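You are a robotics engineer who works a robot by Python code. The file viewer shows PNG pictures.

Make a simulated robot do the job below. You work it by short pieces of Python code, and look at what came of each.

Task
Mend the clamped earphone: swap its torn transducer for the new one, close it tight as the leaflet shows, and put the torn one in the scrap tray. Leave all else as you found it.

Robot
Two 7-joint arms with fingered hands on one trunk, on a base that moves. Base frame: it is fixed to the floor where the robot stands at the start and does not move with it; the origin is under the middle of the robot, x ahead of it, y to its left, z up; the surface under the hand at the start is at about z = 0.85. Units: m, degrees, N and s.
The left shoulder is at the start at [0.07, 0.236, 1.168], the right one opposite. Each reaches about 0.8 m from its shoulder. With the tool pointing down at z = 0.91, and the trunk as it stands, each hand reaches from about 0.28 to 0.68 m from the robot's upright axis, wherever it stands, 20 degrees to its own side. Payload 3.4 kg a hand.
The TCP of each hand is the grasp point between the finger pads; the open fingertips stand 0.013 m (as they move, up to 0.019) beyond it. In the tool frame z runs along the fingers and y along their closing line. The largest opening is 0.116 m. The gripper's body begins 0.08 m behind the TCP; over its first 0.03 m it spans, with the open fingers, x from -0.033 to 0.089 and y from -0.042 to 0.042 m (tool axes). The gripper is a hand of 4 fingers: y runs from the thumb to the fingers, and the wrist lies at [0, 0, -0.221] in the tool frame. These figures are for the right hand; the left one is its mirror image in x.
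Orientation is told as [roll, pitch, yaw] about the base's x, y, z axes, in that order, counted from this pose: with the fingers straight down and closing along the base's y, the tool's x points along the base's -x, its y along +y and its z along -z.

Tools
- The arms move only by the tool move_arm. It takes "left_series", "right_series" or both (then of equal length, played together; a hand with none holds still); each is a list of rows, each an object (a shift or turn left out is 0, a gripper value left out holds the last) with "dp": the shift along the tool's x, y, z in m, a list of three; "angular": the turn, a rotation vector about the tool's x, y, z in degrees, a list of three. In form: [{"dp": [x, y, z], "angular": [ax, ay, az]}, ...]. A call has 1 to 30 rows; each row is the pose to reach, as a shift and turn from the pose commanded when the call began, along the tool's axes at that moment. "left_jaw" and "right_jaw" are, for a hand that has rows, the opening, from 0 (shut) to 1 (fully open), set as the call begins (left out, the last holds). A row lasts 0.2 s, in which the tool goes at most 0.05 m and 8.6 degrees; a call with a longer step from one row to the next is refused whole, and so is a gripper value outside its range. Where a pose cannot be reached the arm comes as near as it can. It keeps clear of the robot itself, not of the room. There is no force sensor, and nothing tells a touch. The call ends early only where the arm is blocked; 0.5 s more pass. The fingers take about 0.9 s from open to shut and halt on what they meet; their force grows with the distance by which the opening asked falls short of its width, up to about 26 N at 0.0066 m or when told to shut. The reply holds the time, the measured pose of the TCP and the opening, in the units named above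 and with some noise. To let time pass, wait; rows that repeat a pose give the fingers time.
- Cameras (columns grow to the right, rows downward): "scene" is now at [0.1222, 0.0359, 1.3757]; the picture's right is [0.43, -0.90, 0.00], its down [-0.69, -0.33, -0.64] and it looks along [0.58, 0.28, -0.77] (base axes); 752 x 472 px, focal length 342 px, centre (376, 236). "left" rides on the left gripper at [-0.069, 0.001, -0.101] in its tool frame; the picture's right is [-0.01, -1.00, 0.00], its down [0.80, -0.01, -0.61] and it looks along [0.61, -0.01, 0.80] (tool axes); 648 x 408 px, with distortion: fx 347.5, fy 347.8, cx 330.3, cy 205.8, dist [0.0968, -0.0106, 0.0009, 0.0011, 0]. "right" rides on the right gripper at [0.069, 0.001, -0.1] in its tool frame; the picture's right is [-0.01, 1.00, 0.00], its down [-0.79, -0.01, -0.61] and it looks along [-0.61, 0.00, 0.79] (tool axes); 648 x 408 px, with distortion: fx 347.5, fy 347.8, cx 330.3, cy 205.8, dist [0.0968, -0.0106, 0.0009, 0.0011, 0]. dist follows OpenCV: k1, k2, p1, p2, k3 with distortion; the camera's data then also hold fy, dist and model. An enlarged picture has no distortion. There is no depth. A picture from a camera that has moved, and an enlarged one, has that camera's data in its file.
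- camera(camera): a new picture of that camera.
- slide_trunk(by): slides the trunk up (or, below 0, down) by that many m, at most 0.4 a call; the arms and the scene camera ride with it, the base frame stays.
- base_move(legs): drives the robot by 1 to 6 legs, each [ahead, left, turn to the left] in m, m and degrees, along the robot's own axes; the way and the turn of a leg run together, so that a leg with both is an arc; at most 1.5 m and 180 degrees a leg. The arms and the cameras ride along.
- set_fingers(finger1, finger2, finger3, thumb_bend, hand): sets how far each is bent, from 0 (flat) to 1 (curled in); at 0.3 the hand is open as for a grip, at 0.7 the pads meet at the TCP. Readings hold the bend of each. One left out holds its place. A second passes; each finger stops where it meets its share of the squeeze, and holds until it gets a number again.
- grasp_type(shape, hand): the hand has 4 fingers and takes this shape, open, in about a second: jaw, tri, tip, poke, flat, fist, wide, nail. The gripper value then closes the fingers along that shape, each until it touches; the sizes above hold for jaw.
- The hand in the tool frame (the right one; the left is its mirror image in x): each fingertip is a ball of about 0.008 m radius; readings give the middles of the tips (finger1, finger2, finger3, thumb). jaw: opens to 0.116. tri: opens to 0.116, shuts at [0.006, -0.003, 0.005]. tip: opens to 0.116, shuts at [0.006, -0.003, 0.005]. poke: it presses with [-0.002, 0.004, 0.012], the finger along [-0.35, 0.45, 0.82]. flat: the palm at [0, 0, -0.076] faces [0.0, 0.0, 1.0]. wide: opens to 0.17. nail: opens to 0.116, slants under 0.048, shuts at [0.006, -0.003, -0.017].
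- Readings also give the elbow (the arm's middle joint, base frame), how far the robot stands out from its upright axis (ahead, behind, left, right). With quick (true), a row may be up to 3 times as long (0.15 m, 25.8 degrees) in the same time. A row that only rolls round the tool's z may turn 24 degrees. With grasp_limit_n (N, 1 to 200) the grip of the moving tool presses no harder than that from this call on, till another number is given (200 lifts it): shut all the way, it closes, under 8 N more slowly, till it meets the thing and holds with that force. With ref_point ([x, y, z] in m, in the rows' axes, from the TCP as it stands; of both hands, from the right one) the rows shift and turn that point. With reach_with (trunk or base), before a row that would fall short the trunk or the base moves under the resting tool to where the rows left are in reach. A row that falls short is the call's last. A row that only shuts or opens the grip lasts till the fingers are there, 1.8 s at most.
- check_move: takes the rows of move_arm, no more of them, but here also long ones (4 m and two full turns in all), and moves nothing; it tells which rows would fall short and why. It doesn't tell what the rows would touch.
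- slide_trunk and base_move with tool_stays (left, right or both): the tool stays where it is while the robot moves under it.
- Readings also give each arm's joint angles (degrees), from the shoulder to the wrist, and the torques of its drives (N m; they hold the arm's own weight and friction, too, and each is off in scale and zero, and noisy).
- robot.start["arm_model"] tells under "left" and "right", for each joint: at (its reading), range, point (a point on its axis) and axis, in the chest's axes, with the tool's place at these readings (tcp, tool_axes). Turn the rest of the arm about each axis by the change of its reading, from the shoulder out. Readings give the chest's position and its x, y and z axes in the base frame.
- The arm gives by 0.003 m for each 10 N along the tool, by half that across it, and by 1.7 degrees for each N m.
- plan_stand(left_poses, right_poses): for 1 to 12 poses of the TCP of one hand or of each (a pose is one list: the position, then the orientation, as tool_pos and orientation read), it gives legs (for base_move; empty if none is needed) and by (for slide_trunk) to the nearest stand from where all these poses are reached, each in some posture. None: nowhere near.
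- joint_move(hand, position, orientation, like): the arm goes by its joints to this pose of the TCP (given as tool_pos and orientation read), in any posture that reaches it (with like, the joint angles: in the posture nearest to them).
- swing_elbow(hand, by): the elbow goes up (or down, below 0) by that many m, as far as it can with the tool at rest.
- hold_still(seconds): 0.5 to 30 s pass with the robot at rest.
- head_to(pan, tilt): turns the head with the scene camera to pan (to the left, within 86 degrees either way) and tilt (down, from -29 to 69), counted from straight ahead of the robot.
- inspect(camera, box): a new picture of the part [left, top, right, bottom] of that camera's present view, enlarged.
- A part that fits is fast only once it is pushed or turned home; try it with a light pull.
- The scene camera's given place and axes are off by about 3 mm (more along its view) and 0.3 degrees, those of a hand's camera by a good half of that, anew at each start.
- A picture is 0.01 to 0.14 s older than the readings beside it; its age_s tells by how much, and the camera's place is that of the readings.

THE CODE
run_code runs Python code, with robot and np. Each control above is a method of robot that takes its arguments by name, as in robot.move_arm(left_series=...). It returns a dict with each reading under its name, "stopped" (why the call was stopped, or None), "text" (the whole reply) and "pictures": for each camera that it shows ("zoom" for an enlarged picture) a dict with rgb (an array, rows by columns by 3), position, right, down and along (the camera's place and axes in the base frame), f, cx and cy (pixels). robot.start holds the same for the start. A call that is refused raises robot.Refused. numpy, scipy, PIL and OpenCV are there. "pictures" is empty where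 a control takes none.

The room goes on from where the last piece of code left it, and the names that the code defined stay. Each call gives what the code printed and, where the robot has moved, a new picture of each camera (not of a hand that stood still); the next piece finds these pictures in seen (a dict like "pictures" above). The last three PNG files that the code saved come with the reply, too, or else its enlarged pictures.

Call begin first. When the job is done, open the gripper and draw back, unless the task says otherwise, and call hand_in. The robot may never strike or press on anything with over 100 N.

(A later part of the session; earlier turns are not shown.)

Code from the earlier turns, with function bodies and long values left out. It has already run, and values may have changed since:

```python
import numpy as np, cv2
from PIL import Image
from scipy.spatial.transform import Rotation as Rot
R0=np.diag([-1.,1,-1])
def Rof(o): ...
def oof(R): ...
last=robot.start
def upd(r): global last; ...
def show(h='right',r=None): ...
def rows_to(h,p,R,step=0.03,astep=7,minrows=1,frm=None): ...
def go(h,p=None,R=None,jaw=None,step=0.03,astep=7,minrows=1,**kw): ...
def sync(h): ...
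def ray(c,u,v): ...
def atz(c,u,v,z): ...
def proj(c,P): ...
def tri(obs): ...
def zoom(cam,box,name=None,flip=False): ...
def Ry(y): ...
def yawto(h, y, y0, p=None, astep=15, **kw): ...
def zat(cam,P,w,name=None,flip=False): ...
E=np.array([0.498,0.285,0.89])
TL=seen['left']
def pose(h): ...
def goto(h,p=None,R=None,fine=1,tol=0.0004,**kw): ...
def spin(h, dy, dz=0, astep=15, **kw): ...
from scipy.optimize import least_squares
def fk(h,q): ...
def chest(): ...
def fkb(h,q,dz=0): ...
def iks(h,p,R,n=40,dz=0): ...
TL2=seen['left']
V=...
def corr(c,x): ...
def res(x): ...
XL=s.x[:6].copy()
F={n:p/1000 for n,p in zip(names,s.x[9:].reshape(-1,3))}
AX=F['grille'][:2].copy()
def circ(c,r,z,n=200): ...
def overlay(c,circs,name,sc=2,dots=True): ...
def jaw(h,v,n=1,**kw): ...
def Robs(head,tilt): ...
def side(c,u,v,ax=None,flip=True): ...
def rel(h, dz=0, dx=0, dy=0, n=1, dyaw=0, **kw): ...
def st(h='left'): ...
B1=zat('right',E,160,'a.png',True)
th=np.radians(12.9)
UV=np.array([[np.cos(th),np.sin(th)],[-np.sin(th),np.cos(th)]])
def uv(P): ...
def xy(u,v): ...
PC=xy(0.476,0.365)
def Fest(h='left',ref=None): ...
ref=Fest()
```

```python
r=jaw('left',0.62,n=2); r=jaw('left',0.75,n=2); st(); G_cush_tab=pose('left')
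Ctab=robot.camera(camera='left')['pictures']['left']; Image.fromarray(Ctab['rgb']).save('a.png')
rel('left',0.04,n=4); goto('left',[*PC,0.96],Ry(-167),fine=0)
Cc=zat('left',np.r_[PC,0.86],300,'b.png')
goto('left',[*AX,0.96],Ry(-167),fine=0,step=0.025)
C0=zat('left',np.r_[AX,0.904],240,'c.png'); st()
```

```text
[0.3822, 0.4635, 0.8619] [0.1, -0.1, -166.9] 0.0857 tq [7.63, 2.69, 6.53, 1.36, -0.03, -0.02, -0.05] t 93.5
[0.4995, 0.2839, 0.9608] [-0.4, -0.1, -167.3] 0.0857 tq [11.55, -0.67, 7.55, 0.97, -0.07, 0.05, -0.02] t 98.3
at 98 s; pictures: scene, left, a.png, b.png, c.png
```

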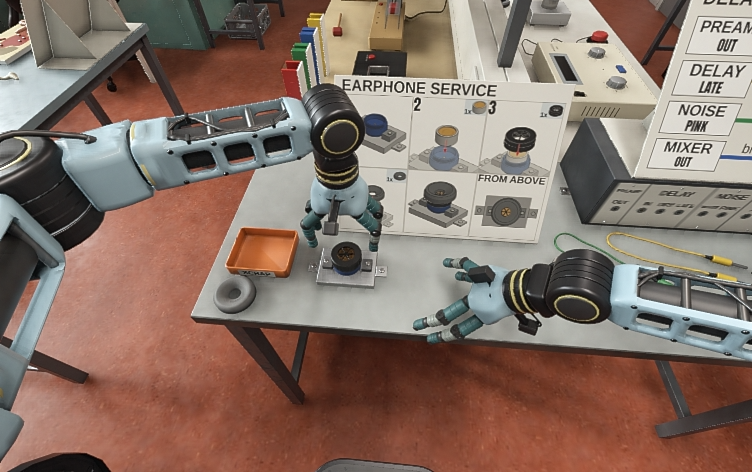

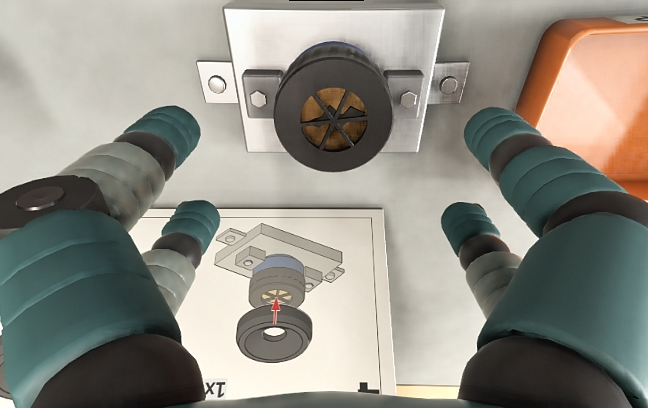

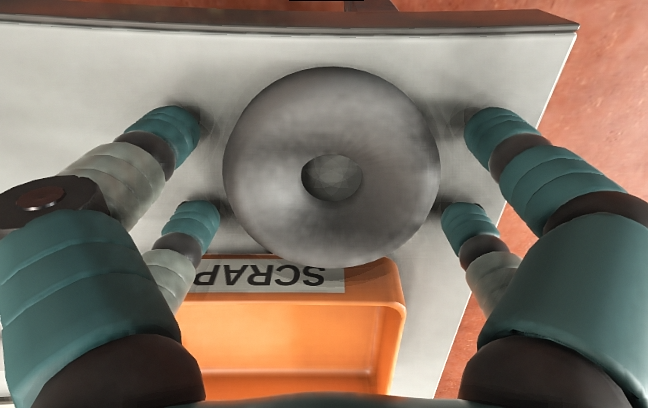

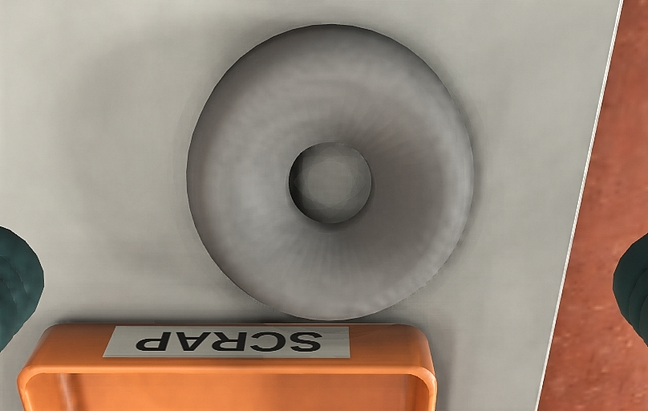

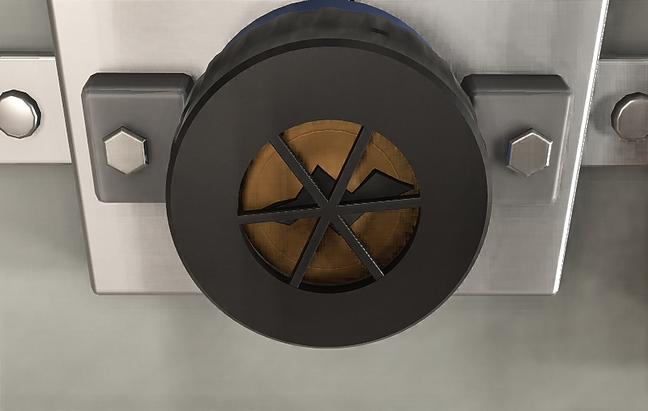

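```python
c=corr(C0,XL)
print(atz(c,329,209,0.9045),AX)
print(atz(c,124.5,152,0.8777),F['hexL'],atz(c,530,154,0.8777),F['hexR'])
def ang(c,a,b,z):
    d=atz(c,*b,z)-atz(c,*a,z);return np.degrees(np.arctan2(d[1],d[0]))
print('spokes',ang(c,(240,217.5),(420,201.5),0.9045),ang(c,(294,286),(367,127),0.9045),ang(c,(275,138),(380,277),0.9045))
print('cushion on table',atz(corr(Cc,XL),330,183,0.86))
overlay(c,[(AX,0.0281,0.9027),(AX,0.0155,0.9045)],'a.png')
```

```text
[0.49932029 0.28670824 0.9045    ] [0.49891785 0.2854324 ]
[0.50848725 0.2477043  0.8777    ] [0.50681903 0.24660893 0.87871932] [0.49017657 0.32567608 0.8777    ] [0.49011784 0.32479235 0.87635361]
spokes 108.88797162597068 170.44614294750812 49.20324627291508
cushion on table [0.37913927 0.46282627 0.86      ]
at 98 s; pictures: a.png
```

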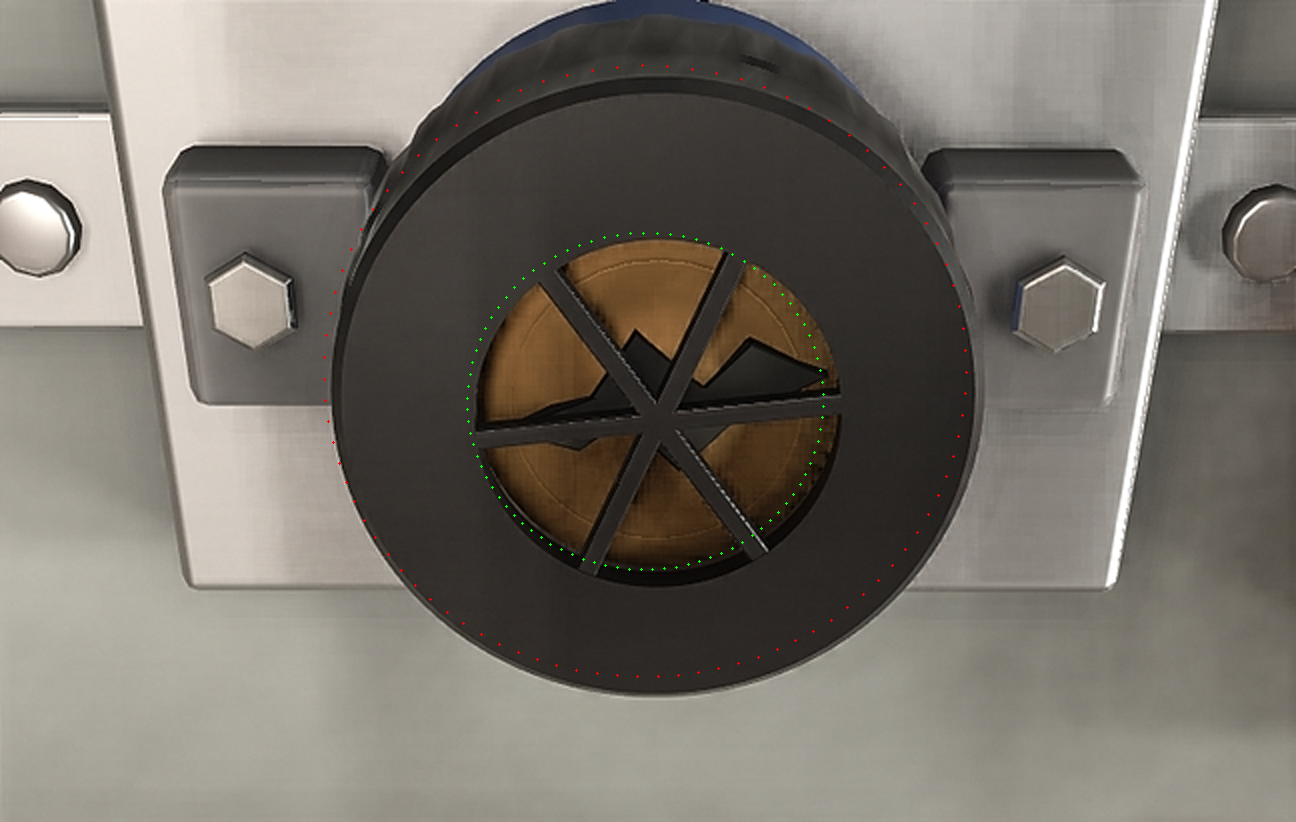

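```python
from scipy.ndimage import map_coordinates, gaussian_filter
def fitcirc(c,cen,r,z,pol=0,w=0.002,mask=None,chan=None,name=None,fixr=False,sig=1.0):
    im=c['rgb'].astype(float); g=im.mean(2) if chan is None else chan(im); g=gaussian_filter(g,sig)
    cen=np.array(cen[:2],float);r0=r
    for it in range(2):
        t=np.linspace(0,2*np.pi,180,endpoint=False)
        if mask is not None: t=t[mask(np.degrees(t))]
        ds=np.linspace(-w,w,81);pts=[]
        for a in t:
            P=np.stack([cen[0]+(r+ds)*np.cos(a),cen[1]+(r+ds)*np.sin(a),z+0*ds],1);q=proj(c,P)
            if q.min()<2 or q[:,0].max()>g.shape[1]-3 or q[:,1].max()>g.shape[0]-3: continue
            s=np.gradient(map_coordinates(g,[q[:,1],q[:,0]],order=1));s=np.abs(s) if pol==0 else s*pol
            s=gaussian_filter(s,1.5);k=np.argmax(s)
            if 0<k<80: pts.append(P[k,:2])
        pts=np.array(pts)
        f=lambda x:(np.linalg.norm(pts-x[:2]/1000,axis=1)-(r0 if fixr else x[2]/1000))*1000
        s=least_squares(f,np.r_[cen,r]*1000,loss='cauchy',f_scale=0.12);cen=s.x[:2]/1000;r=r0 if fixr else s.x[2]/1000
        w=w*0.5
    inl=np.mean(np.abs(s.fun)<0.2)
    if name: overlay(c,[(cen,r,z)],name)
    return cen,r,inl
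def snap(h,P,w,X=None):
    z=zat(h,P,w); r=upd(robot.hold_still(seconds=0.5)) if False else None
    return z
# tool pose implied by a picture's own camera data
def mount(h):
    c=robot.camera(camera=h)['pictures'][h];p,R=pose(h);M=np.stack([c['right'],c['down'],c['along']],1)
    return R.T@(c['position']-p),R.T@M
MT={h:mount(h) for h in('left','right')};print(MT)
def toolof(c,h='left'):
    M=np.stack([c['right'],c['down'],c['along']],1);R=M@MT[h][1].T;return c['position']-R@MT[h][0],R
def intool(c,h='left',X=None):
    # camera expressed in an upright frame fixed to the tool (origin TCP, z up, yaw 0 axes)
    d=dict(c);d['position']=R0@MT[h][0];M=R0@MT[h][1];d['right'],d['down'],d['along']=M.T
    return corr(d,X) if X is not None else d
rel('left',-0.03,dy=0.0015,n=3)
goto('left',[*AX,0.9005],Ry(-167),fine=0,step=0.01); st()
K=[]
for dy in(0,-90,90,90):
    if dy: spin('left',dy)
    z=zat('left',np.r_[AX,0.904],280);K.append(z)
    c=intool(z,X=XL);zz=0.9045-last['left_tool_pos'][2]
    print(last['left_tool_pos'],last['left_orientation'],fitcirc(c,[0,0],0.0157,0.004,pol=-1,w=0.003,chan=lambda im:im[...,0]-im[...,2],name='a.png'))
```

```text
{'left': (array([-0.06813136,  0.0001822 , -0.10018495]), array([[-0.00909301,  0.7945503 ,  0.6070885 ],
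       [-0.99997143, -0.00853229, -0.00392354],
       [ 0.00209697, -0.60714291,  0.7945884 ]])), 'right': (array([ 0.06764699, -0.00126108, -0.10074768]), array([[-0.00841832, -0.79318598, -0.60892607],
       [ 0.99994631, -0.00740139, -0.0043562 ],
       [-0.00101908, -0.60881632,  0.79320675]]))}
[0.4986, 0.2854, 0.8996] [0.2, -0.2, -166.9] 0.0857 tq [11.07, 0.62, 7.15, 0.94, -0.07, 0.05, -0.08] t 101.3
[0.4986, 0.2854, 0.8996] [0.2, -0.2, -166.9] (array([-0.00011593, -0.00143102]), np.float64(0.014965437897134084), np.float64(0.6))
[0.4985, 0.2859, 0.9] [0.1, 0.0, 103.2] (array([-3.81949872e-04, -7.12581778e-05]), np.float64(0.014167145968285461), np.float64(0.24666666666666667))
[0.4988, 0.2861, 0.8999] [0.3, -0.2, -166.6] (array([ 0.00026948, -0.0008402 ]), np.float64(0.014823018694457119), np.float64(0.3930635838150289))
[0.4989, 0.2859, 0.8997] [-0.1, -0.3, -76.8] (array([ 0.00025241, -0.00138334]), np.float64(0.015026039364885535), np.float64(0.5333333333333333))
at 107 s; pictures: scene, left, a.png
```

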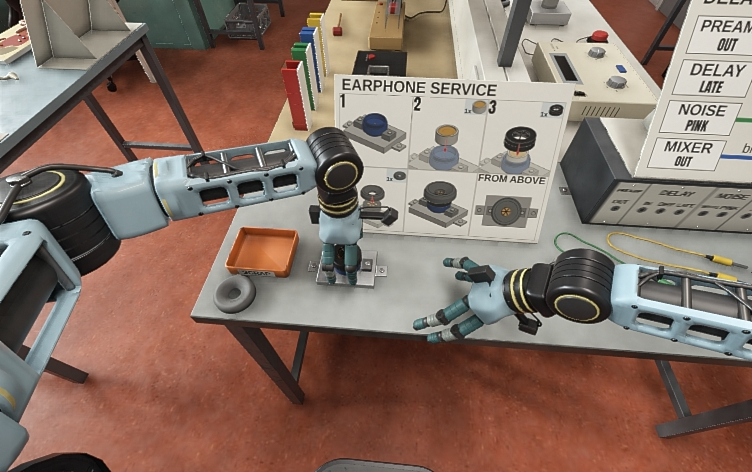

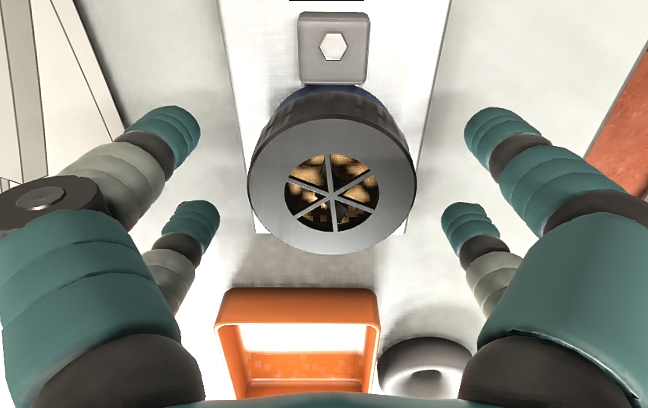

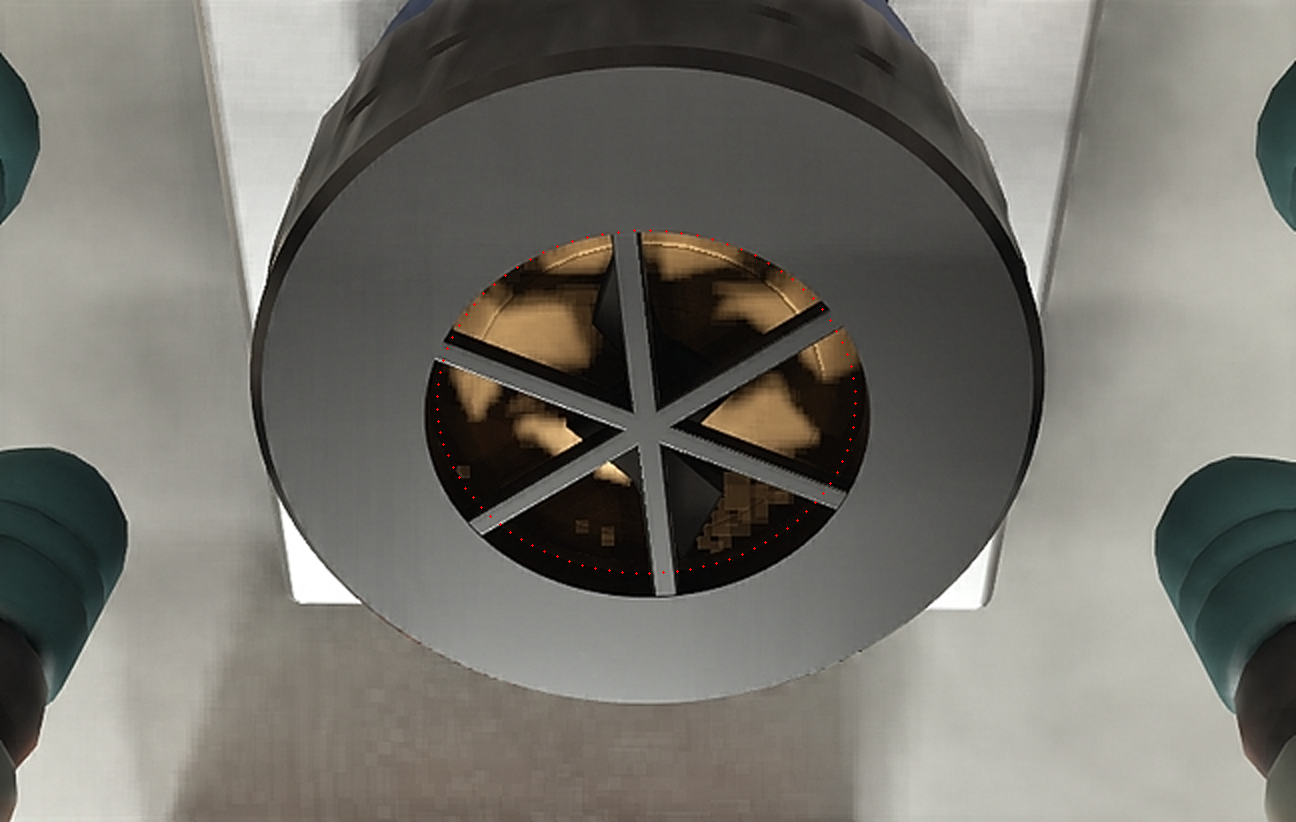

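```python
for c,(p,R) in V:
    M=np.stack([c['right'],c['down'],c['along']],1);print((R.T@(c['position']-p)).round(4),(R.T@M)[:,2].round(4))
c=robot.camera(camera='left')['pictures']['left'];p,R=pose('left');print((R.T@(c['position']-p)).round(4),(R.T@c['along']).round(4))
for k in K: print(k['cx'],k['cy'],k['f'],k['position'],toolof(k)[0].round(4),oof(toolof(k)[1]).round(2))
Image.fromarray(np.vstack([np.hstack([K[0]['rgb'],K[1]['rgb']]),np.hstack([K[2]['rgb'],K[3]['rgb']])])).save('a.png')
```

```text
[-0.0692  0.0019 -0.1003] [ 0.6053 -0.0046  0.796 ]
[-0.0707 -0.     -0.1006] [ 0.6075 -0.0069  0.7944]
[-0.0678  0.0012 -0.1004] [ 0.6061 -0.0053  0.7954]
[-0.0684  0.001  -0.1005] [ 0.6078 -0.0024  0.7941]
318.2 232.6 816.4 [0.4334 0.2686 0.9997] [0.4992 0.2841 0.8992] [ 6.0000e-02 -2.9000e-01 -1.6681e+02]
320.5 227.9 816.3 [0.4819 0.3531 1.0005] [0.4976 0.2869 0.9003] [-2.0000e-02 -3.0000e-02  1.0319e+02]
325.0 234.9 816.3 [0.4328 0.2697 1.0008] [0.4987 0.2851 0.9003] [   0.2    -0.24 -166.69]
320.5 237.2 816.4 [0.5155 0.2201 1.0006] [0.4999 0.286  0.9001] [-5.000e-02 -2.500e-01 -7.687e+01]
at 107 s; pictures: a.png
```

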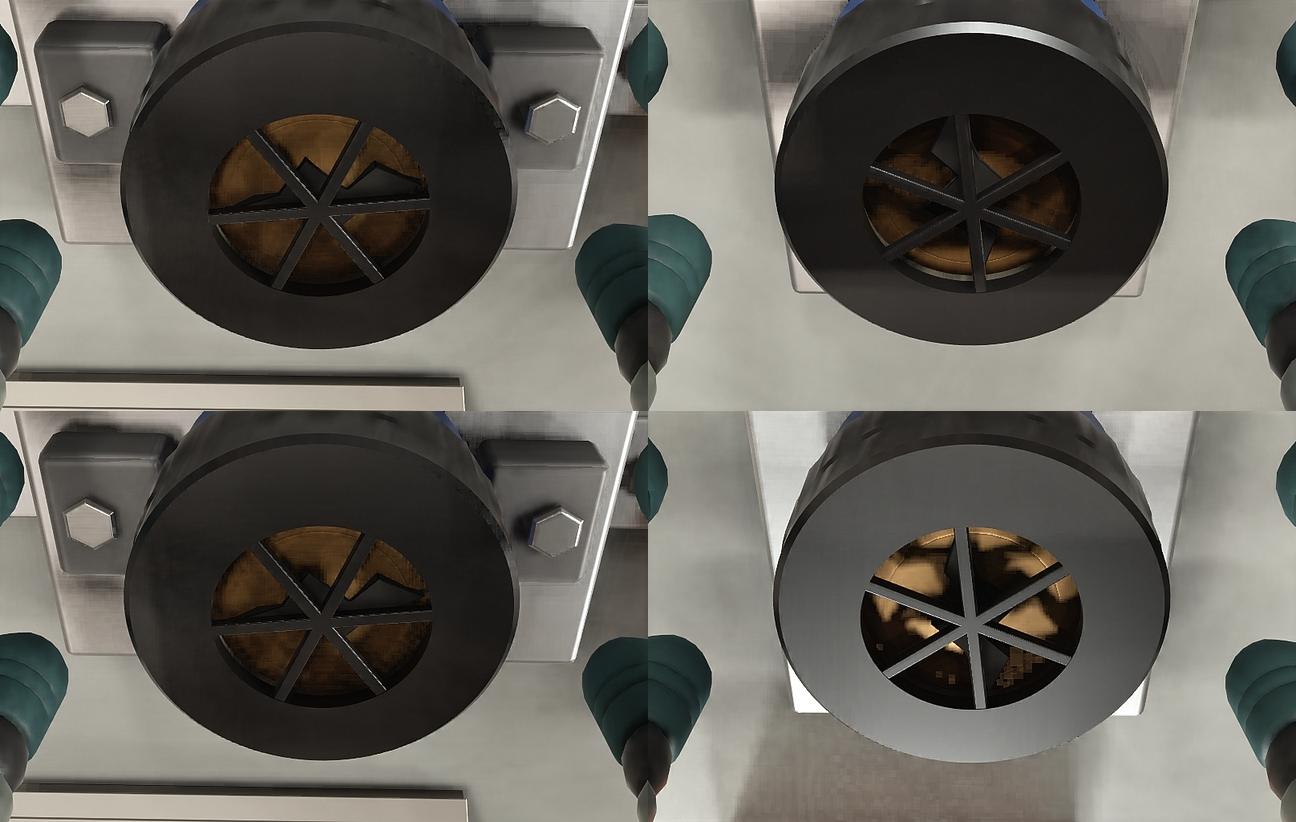

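```python
Mm=MT['left'][1].copy(); U,_,Wt=np.linalg.svd(Mm); MT['left']=(np.array([-0.0694,0.001,-0.1006]),U@Wt)
MT['right']=(np.array([0.069,0.001,-0.1003]),MT['right'][1])
spin('left',-180)
jaw('left',0.52); r=jaw('left',0.0,grasp_limit_n=26); st(); print(r['left_fingertips'])
ref=Fest()
k0=zat('left',np.r_[AX,0.904],280)
for i in range(3):
    spin('left',10,astep=3); st(); print(Fest(ref=ref))
k1=zat('left',np.r_[AX,0.904],280)
Image.fromarray(np.hstack([k0['rgb'],k1['rgb']])).save('a.png')
B=zat('right',E,160,'b.png',True)
```

```text
[0.4979, 0.2854, 0.8986] [0.3, 0.2, 103.2] 0.0404 tq [11.33, 0.56, 7.61, 0.83, 0.09, -0.04, -0.01] t 112.4
[[-0.019, 0.0276, 0.0039], [0.0188, 0.0282, 0.0042], [0.0182, -0.0264, 0.0043], [-0.0209, -0.0271, 0.0044]]
[0.4978, 0.2855, 0.8988] [0.3, 0.2, 113.1] 0.0404 tq [13.95, 1.41, 9.1, 0.79, -0.15, -0.3, 0.01] t 114.3
[-0.   1.7  5.9]
[0.4976, 0.2855, 0.8989] [0.3, 0.3, 123.2] 0.0404 tq [13.18, -0.15, 9.58, 1.04, 0.24, -0.52, 0.02] t 115.8
[-1.9  0.5  6.5]
[0.4975, 0.2854, 0.8988] [0.4, 0.4, 133.2] 0.0404 tq [12.34, 0.48, 8.19, 1.34, 0.32, -0.48, 0.01] t 117.3
[-2.1  0.6  3.8]
at 117 s; pictures: scene, left, a.png, b.png
```

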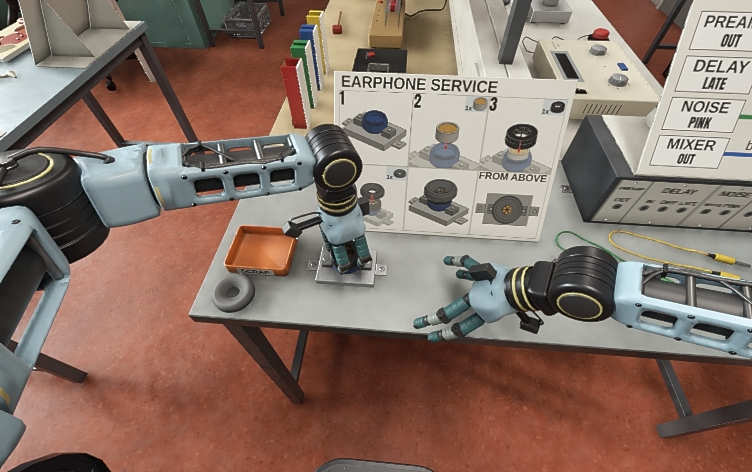

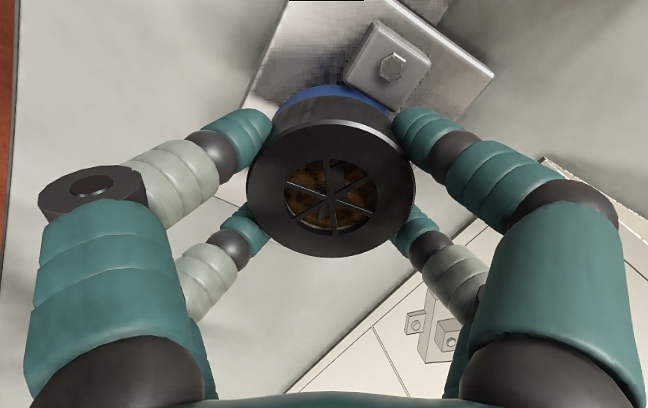

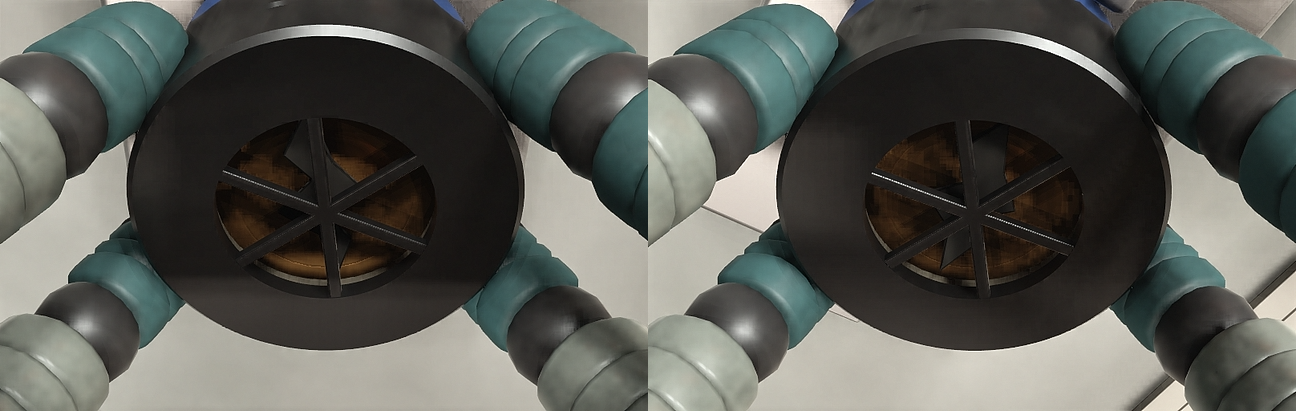

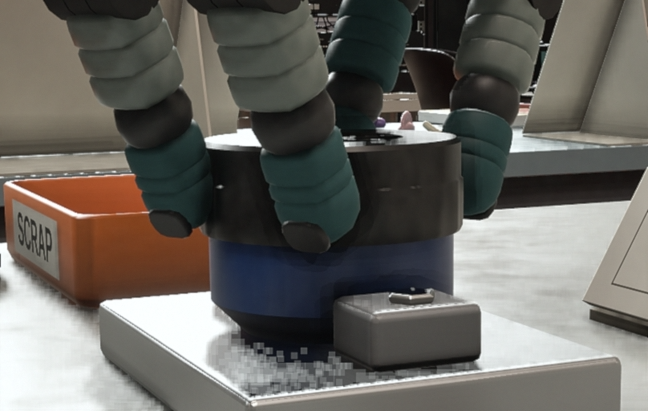

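```python
def col(c,u0,u1,v0,v1,flip=True):
    im=c['rgb'][::-1,::-1] if flip else c['rgb'];return im[v0:v1,u0:u1].astype(float).mean(1)
for i in range(5):
    spin('left',30,dz=0.0001,astep=6); st(); print(Fest(ref=ref))
k1=zat('left',np.r_[AX,0.904],280,'a.png')
B=zat('right',E,160,'b.png',True)
```

```text
[0.4974, 0.2853, 0.8989] [0.4, 0.0, 163.3] 0.0404 tq [12.93, 1.83, 8.8, 0.57, -0.31, -0.24, 0.0] t 119.0
[0.7 2.  3.5]
[0.4972, 0.2851, 0.8992] [0.3, 0.0, -166.7] 0.0406 tq [14.16, 1.92, 10.03, 0.71, -0.38, -0.21, 0.01] t 120.7
[1.  2.1 6.6]
[0.4972, 0.2848, 0.8992] [0.2, 0.1, -136.7] 0.0406 tq [13.07, 2.16, 8.59, 0.88, -0.25, -0.27, -0.01] t 122.4
[0.3 2.2 3.8]
[0.4982, 0.2847, 0.8999] [0.3, 0.1, -106.5] 0.0406 tq [13.79, 3.21, 9.26, 0.7, -0.45, -0.65, 0.02] t 124.1
[-0.1  4.1  6.1]
[0.4985, 0.2845, 0.9] [0.2, 0.1, -76.9] 0.0406 tq [13.4, 1.74, 8.42, 0.72, -0.37, -0.61, 0.0] t 125.8
[-0.3  3.   4.6]
at 126 s; pictures: scene, left, a.png, b.png
```

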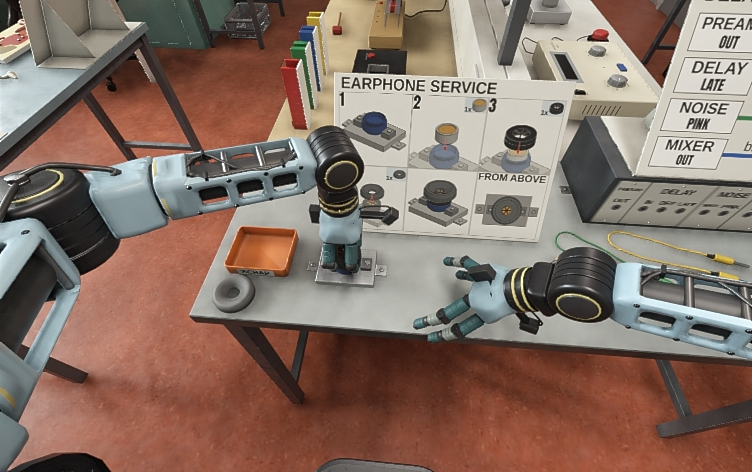

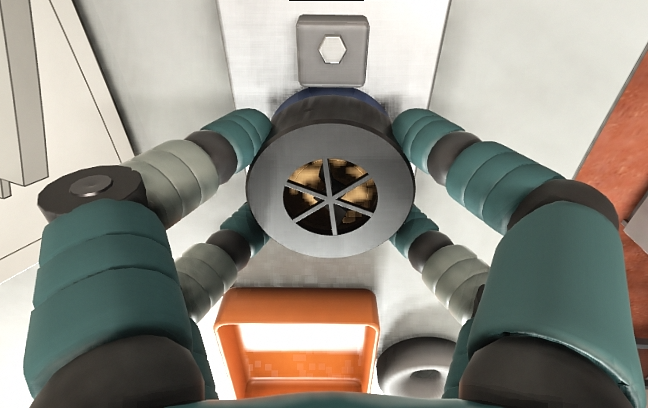

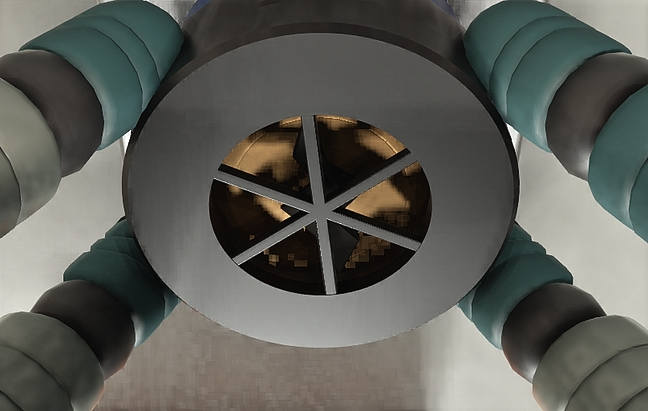

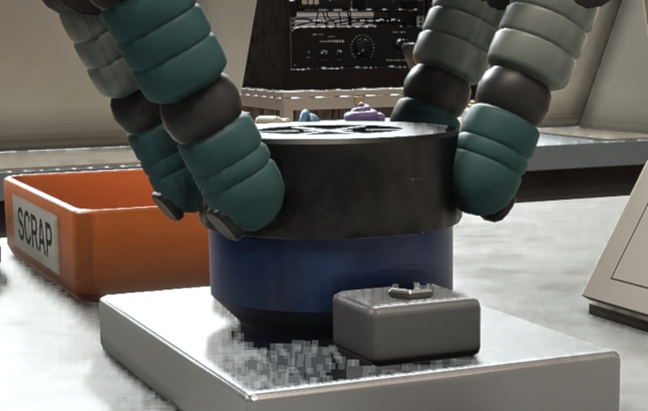

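```python
total=180
def regrip(dy):
    jaw('left',0.55,n=2)
    spin('left',dy)
    f0=Fest()
    jaw('left',0.0,grasp_limit_n=26)
    return f0
ref=regrip(-180); st(); print(Fest(ref=ref))
for i in range(6):
    spin('left',30,dz=0.000125,astep=7.5); total+=30; print(total,last['left_tool_pos'],Fest(ref=ref),last['left_joint torques'][6])
B=zat('right',E,160,'b.png',True)
```

```text
[0.4991, 0.2856, 0.9005] [0.3, 0.2, 103.4] 0.0403 tq [11.48, 0.49, 7.59, 1.16, 0.18, -0.16, -0.04] t 132.5
[-1.4  0.5  1.9]
210 [0.4991, 0.2859, 0.9006] [-3.   0.4  1.4] 0.0
240 [0.4993, 0.2857, 0.9006] [-3.5  0.2  1.1] 0.0
270 [0.4991, 0.2857, 0.9007] [-2.3 -1.3  1.3] 0.0
300 [0.4989, 0.2856, 0.9008] [ 0.3 -1.5  1.8] 0.0
330 [0.4983, 0.285, 0.9001] [-0.9  1.7  1.4] 0.01
360 [0.4982, 0.2848, 0.9002] [-0.4  1.6  2.2] -0.01
at 141 s; pictures: scene, b.png
```

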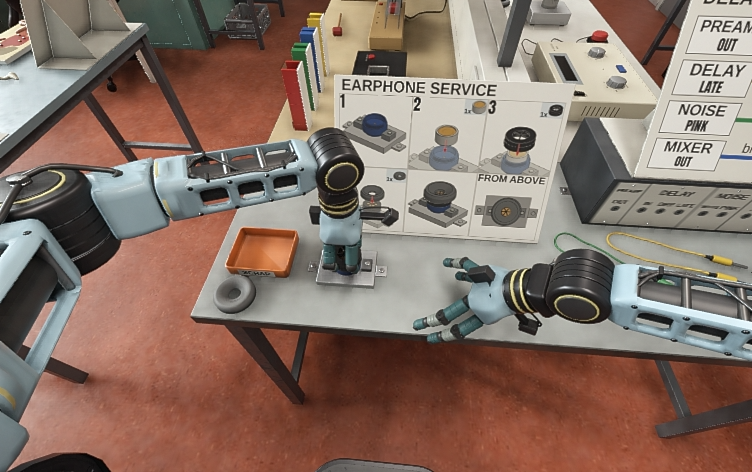

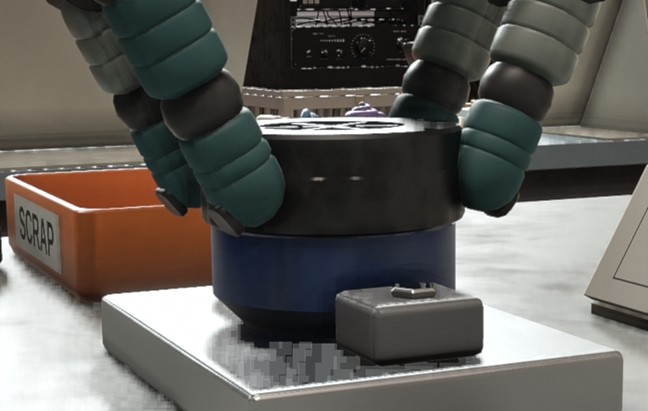

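```python
def lightpull():
    rel('left',0.002,n=2);f=Fest(ref=ref);print('pull',last['left_tool_pos'],f);return f[2]
f=lightpull()
if f>4:
    rel('left',-0.002,n=2)
    ref=regrip(-180); st(); rel('left',0.001,n=1); print(Fest(ref=ref))
    for i in range(6):
        spin('left',30,dz=0.000125,astep=7.5); total+=30; print(total,last['left_tool_pos'],Fest(ref=ref),last['left_joint torques'][6])
B=zat('right',E,160,'b.png',True)
```

```text
pull [0.4982, 0.2848, 0.9004] [-0.1  2.   7.2]
[0.4999, 0.285, 0.9] [0.4, 0.1, 103.2] 0.0409 tq [11.47, 0.38, 7.57, 1.09, 0.13, -0.15, -0.04] t 149.7
[-1.3  1.1  3.9]
390 [0.4996, 0.285, 0.9002] [-2.4 -1.4  4.4] -0.04
420 [0.4995, 0.285, 0.9005] [0.2 1.4 7.5] 0.02
450 [0.4994, 0.2847, 0.9005] [0.8 2.  5.6] 0.0
480 [0.4989, 0.2847, 0.901] [0.2 2.3 4.8] 0.0
510 [0.4991, 0.2845, 0.901] [-0.2  1.6  4.5] 0.02
540 [0.4994, 0.2844, 0.9012] [-0.5  1.5  4.8] -0.06
at 159 s; pictures: scene, b.png
```

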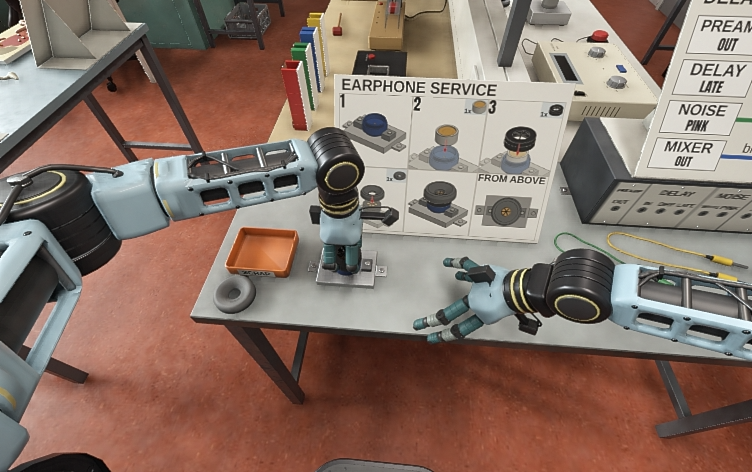

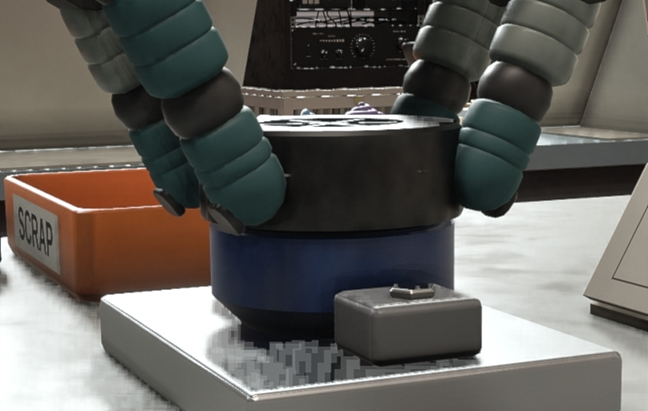

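```python
def stroke_off():
    global ref,total
    rel('left',-0.0005,n=1)
    ref=regrip(-180); st(); rel('left',0.001,n=1); print(Fest(ref=ref))
    for i in range(6):
        spin('left',30,dz=0.000125,astep=7.5); total+=30; f=Fest(ref=ref);print(total,last['left_tool_pos'],f,last['left_joint torques'][6])
        if f[2]<1.2: return True
    return False
print(stroke_off())
B=zat('right',E,160,'b.png',True)
```

```text
[0.499, 0.2863, 0.9015] [0.3, 0.1, 103.4] 0.0401 tq [11.54, -0.32, 7.53, 1.11, 0.11, -0.2, -0.05] t 165.6
[-1.1  0.4  0.8]
570 [0.4988, 0.2865, 0.9017] [0.5 1.9 3.4] -0.05
600 [0.4985, 0.2864, 0.9019] [0.9 1.3 3.5] 0.01
630 [0.4988, 0.2861, 0.9021] [0.4 2.  0.2] -0.01
True
at 170 s; pictures: scene, left, b.png
```

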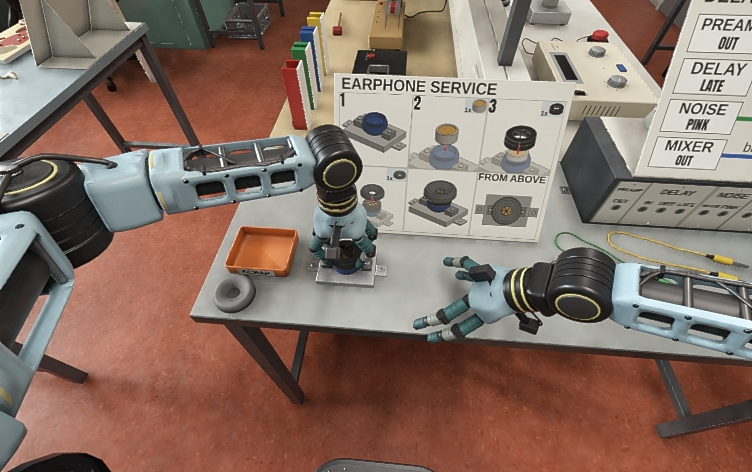

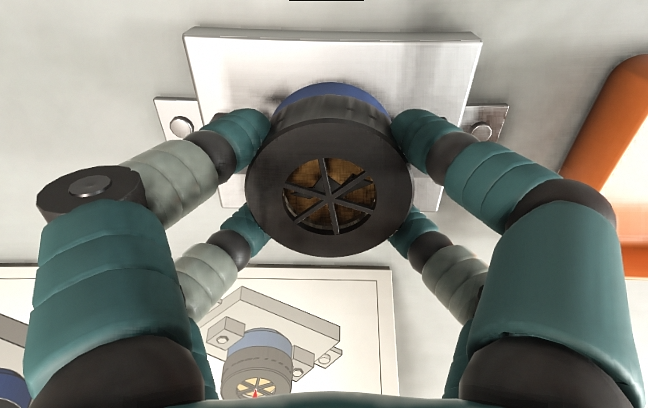

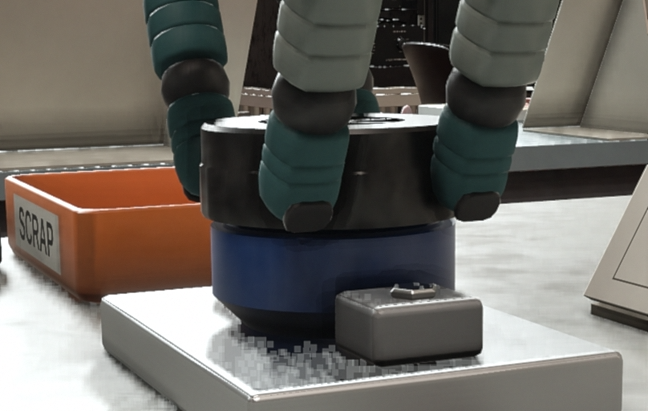

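```python
Kcap=robot.camera(camera='left')['pictures']['left']; Kcapz=zat('left',np.r_[AX,0.904],400); G_cap=pose('left'); Bfree=B
f=lightpull()
if f<3: f=lightpull()
B=zat('right',E,160,'b.png',True)
```

```text
pull [0.4988, 0.2861, 0.9024] [0.7 2.3 8.3]
at 171 s; pictures: scene, b.png
```

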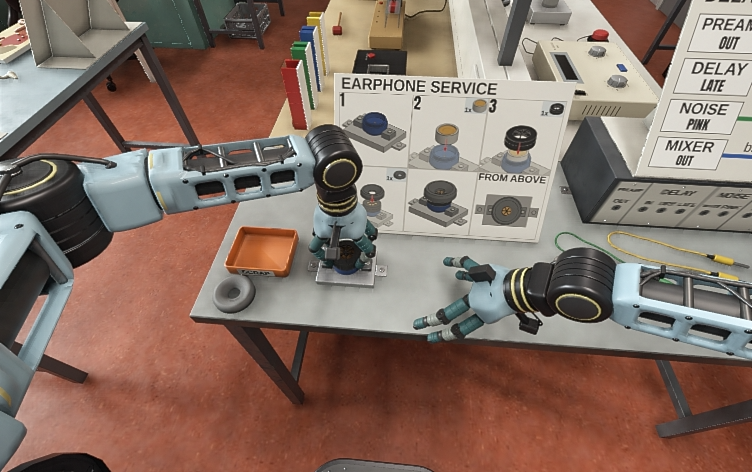

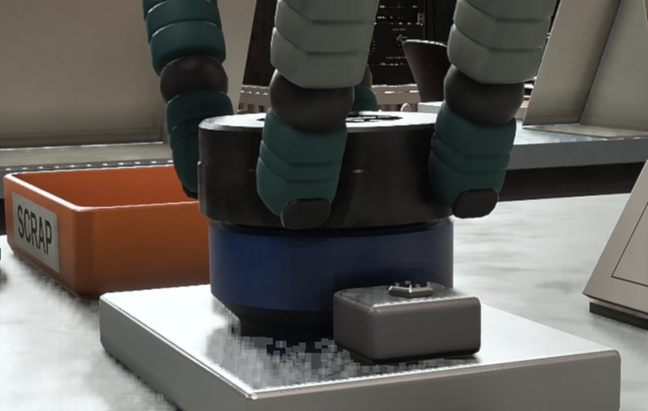

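```python
rel('left',-0.0005,n=1)
for i in range(5):
    spin('left',30,dz=0.000125,astep=7.5); total+=30; f=Fest(ref=ref);print(total,last['left_tool_pos'],f,last['left_joint angles'][6])
    if f[2]<1.0: break
B=zat('right',E,160,'b.png',True)
```

```text
660 [0.4987, 0.2858, 0.9025] [1.  1.7 6.4] 3.7
690 [0.498, 0.2842, 0.9021] [0.7 2.2 6.1] 33.5
720 [0.4985, 0.2842, 0.9024] [-0.   4.   8.6] 63.4
750 [0.4984, 0.2837, 0.9027] [-0.2  3.1  6.3] 93.3
780 [0.4985, 0.2838, 0.9028] [-2.1  0.4  5.8] 123.0
at 180 s; pictures: scene, left, b.png
```

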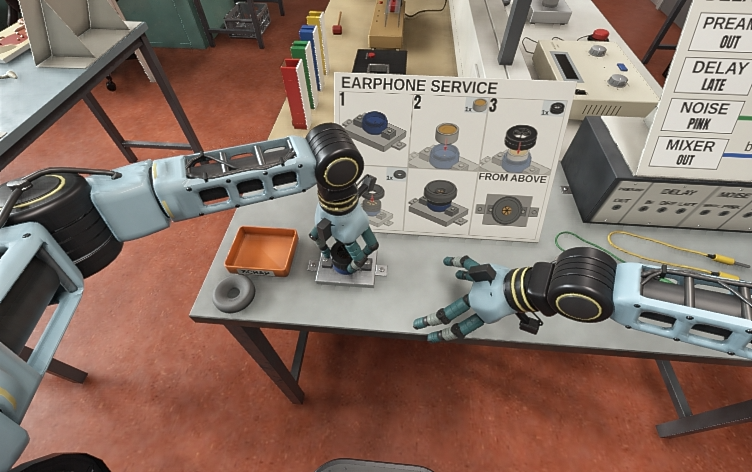

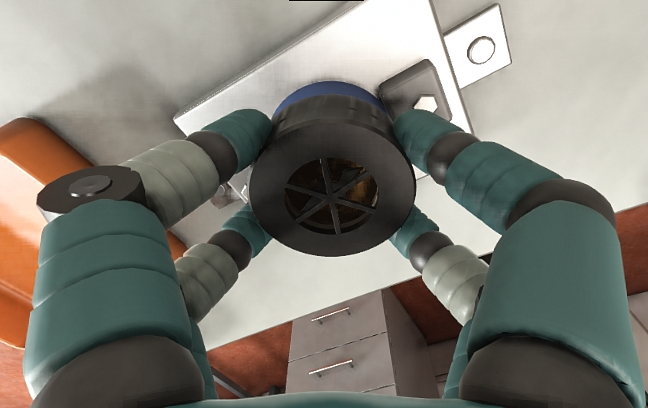

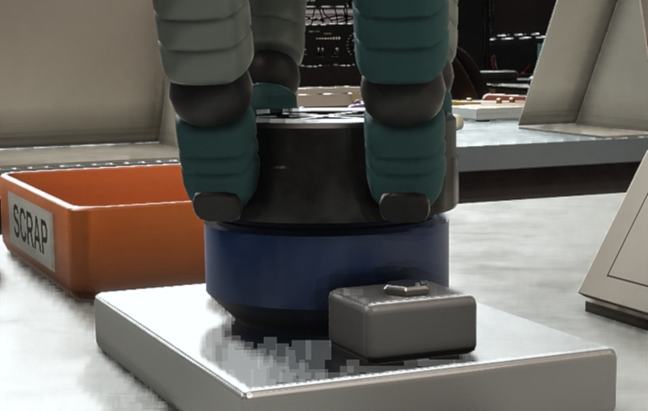

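```python
def stroke_off(back,n):
    global ref,total
    rel('left',-0.0015,n=1)
    ref=regrip(-back); st(); rel('left',0.0015,n=1); print(Fest(ref=ref))
    for i in range(n):
        spin('left',30,dz=0.000125,astep=7.5); total+=30; f=Fest(ref=ref);print(total,last['left_tool_pos'],f,last['left_joint angles'][6])
        if f[2]<1.2:
            if lightpull()<3: return True
            rel('left',-0.0007,n=1)
    return False
print(stroke_off(240,7))
B=zat('right',E,160,'b.png',True)
```

```text
[0.4996, 0.2848, 0.9045] [0.4, 0.2, 103.3] 0.0399 tq [11.77, 0.3, 7.77, 0.91, -0.04, -0.05, -0.05] t 187.6
[0.4 1.4 3.2]
810 [0.4994, 0.2849, 0.9048] [ 0.9 -0.7  5.8] -86.7
840 [0.4991, 0.2849, 0.9049] [0.5 1.8 3.7] -56.4
870 [0.4982, 0.2847, 0.9037] [0.6 2.2 6.1] -26.3
900 [0.4981, 0.2844, 0.9037] [0.6 1.6 3.6] 3.7
930 [0.4982, 0.2842, 0.9039] [0.5 1.5 4.1] 33.3
960 [0.4991, 0.2857, 0.9037] [0.3 1.  4. ] 63.7
990 [0.4993, 0.2858, 0.9038] [-0.4  1.6  3.8] 93.3
False
at 198 s; pictures: scene, left, b.png
```

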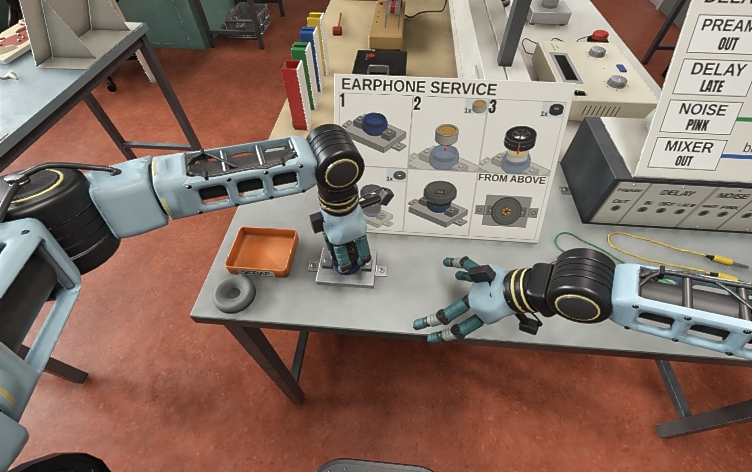

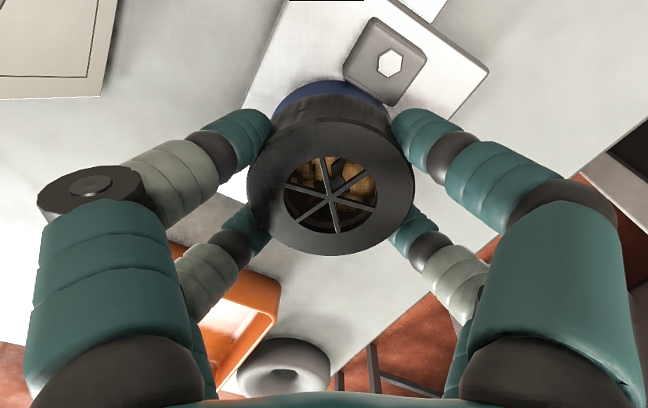

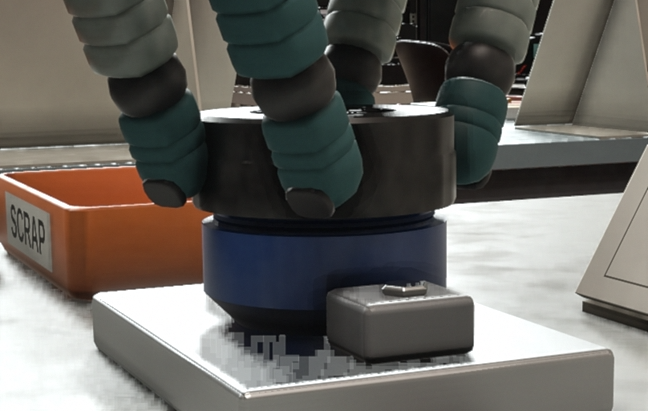

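```python
print(stroke_off(210,7))
B=zat('right',E,160,'b.png',True)
```

```text
[0.4984, 0.2862, 0.9031] [0.4, 0.0, 103.6] 0.0401 tq [11.43, -0.49, 7.51, 0.8, 0.08, -0.19, -0.05] t 204.9
[-1.9 -1.6  3.9]
1020 [0.498, 0.2862, 0.9034] [-2.8 -2.3  4.4] -86.1
1050 [0.4984, 0.2846, 0.9044] [ 0.6 -1.4  4.2] -56.1
1080 [0.4992, 0.2857, 0.9056] [-0.2 -0.1 -0.4] -26.3
pull [0.4989, 0.2851, 0.908] [-0.2 -0.6  0.5]
True
at 210 s; pictures: scene, left, b.png
```

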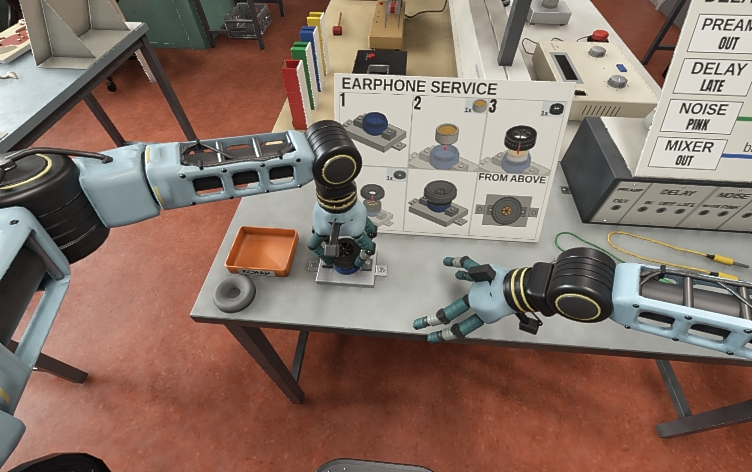

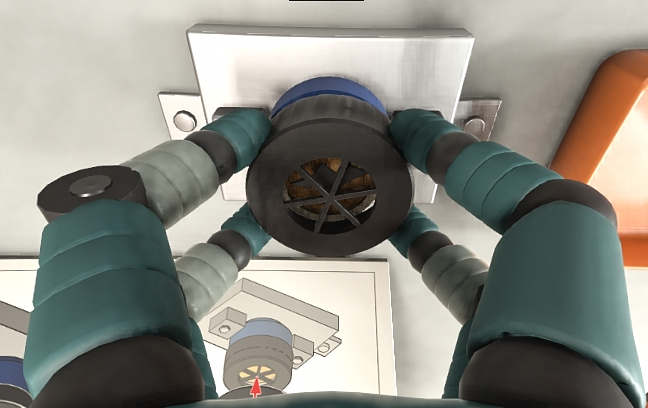

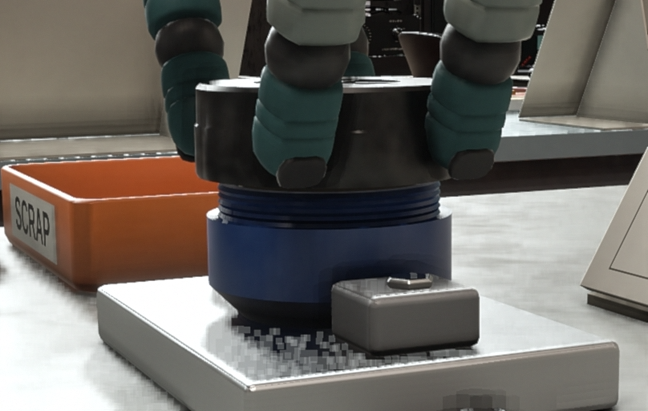

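```python
def full(h): return robot.camera(camera=h)['pictures'][h]
REF={}
def store(n): REF[n]=dict(pose=pose('left'),full=full('left'),z=zoom('left',[140,0,520,240]),side=zoom('right',[250,170,410,271]))
store('cap0')
rel('left',0.006,n=4); print(last['left_tool_pos'],Fest(ref=ref)); store('cap6')
rel('left',0.008,n=4); print(last['left_tool_pos'],Fest(ref=ref)); store('cap14')
rel('left',0.02,n=4); print(last['left_tool_pos'],Fest(ref=ref))
B2=zat('right',E,160,'b.png',True)
```

```text
[0.4993, 0.2852, 0.9129] [-0.1 -0.7  0.2]
[0.4985, 0.2863, 0.9216] [-0.3  0.   0.3]
[0.4987, 0.2858, 0.9426] [-0.2 -0.7  0.6]
at 215 s; pictures: scene, left, b.png
```

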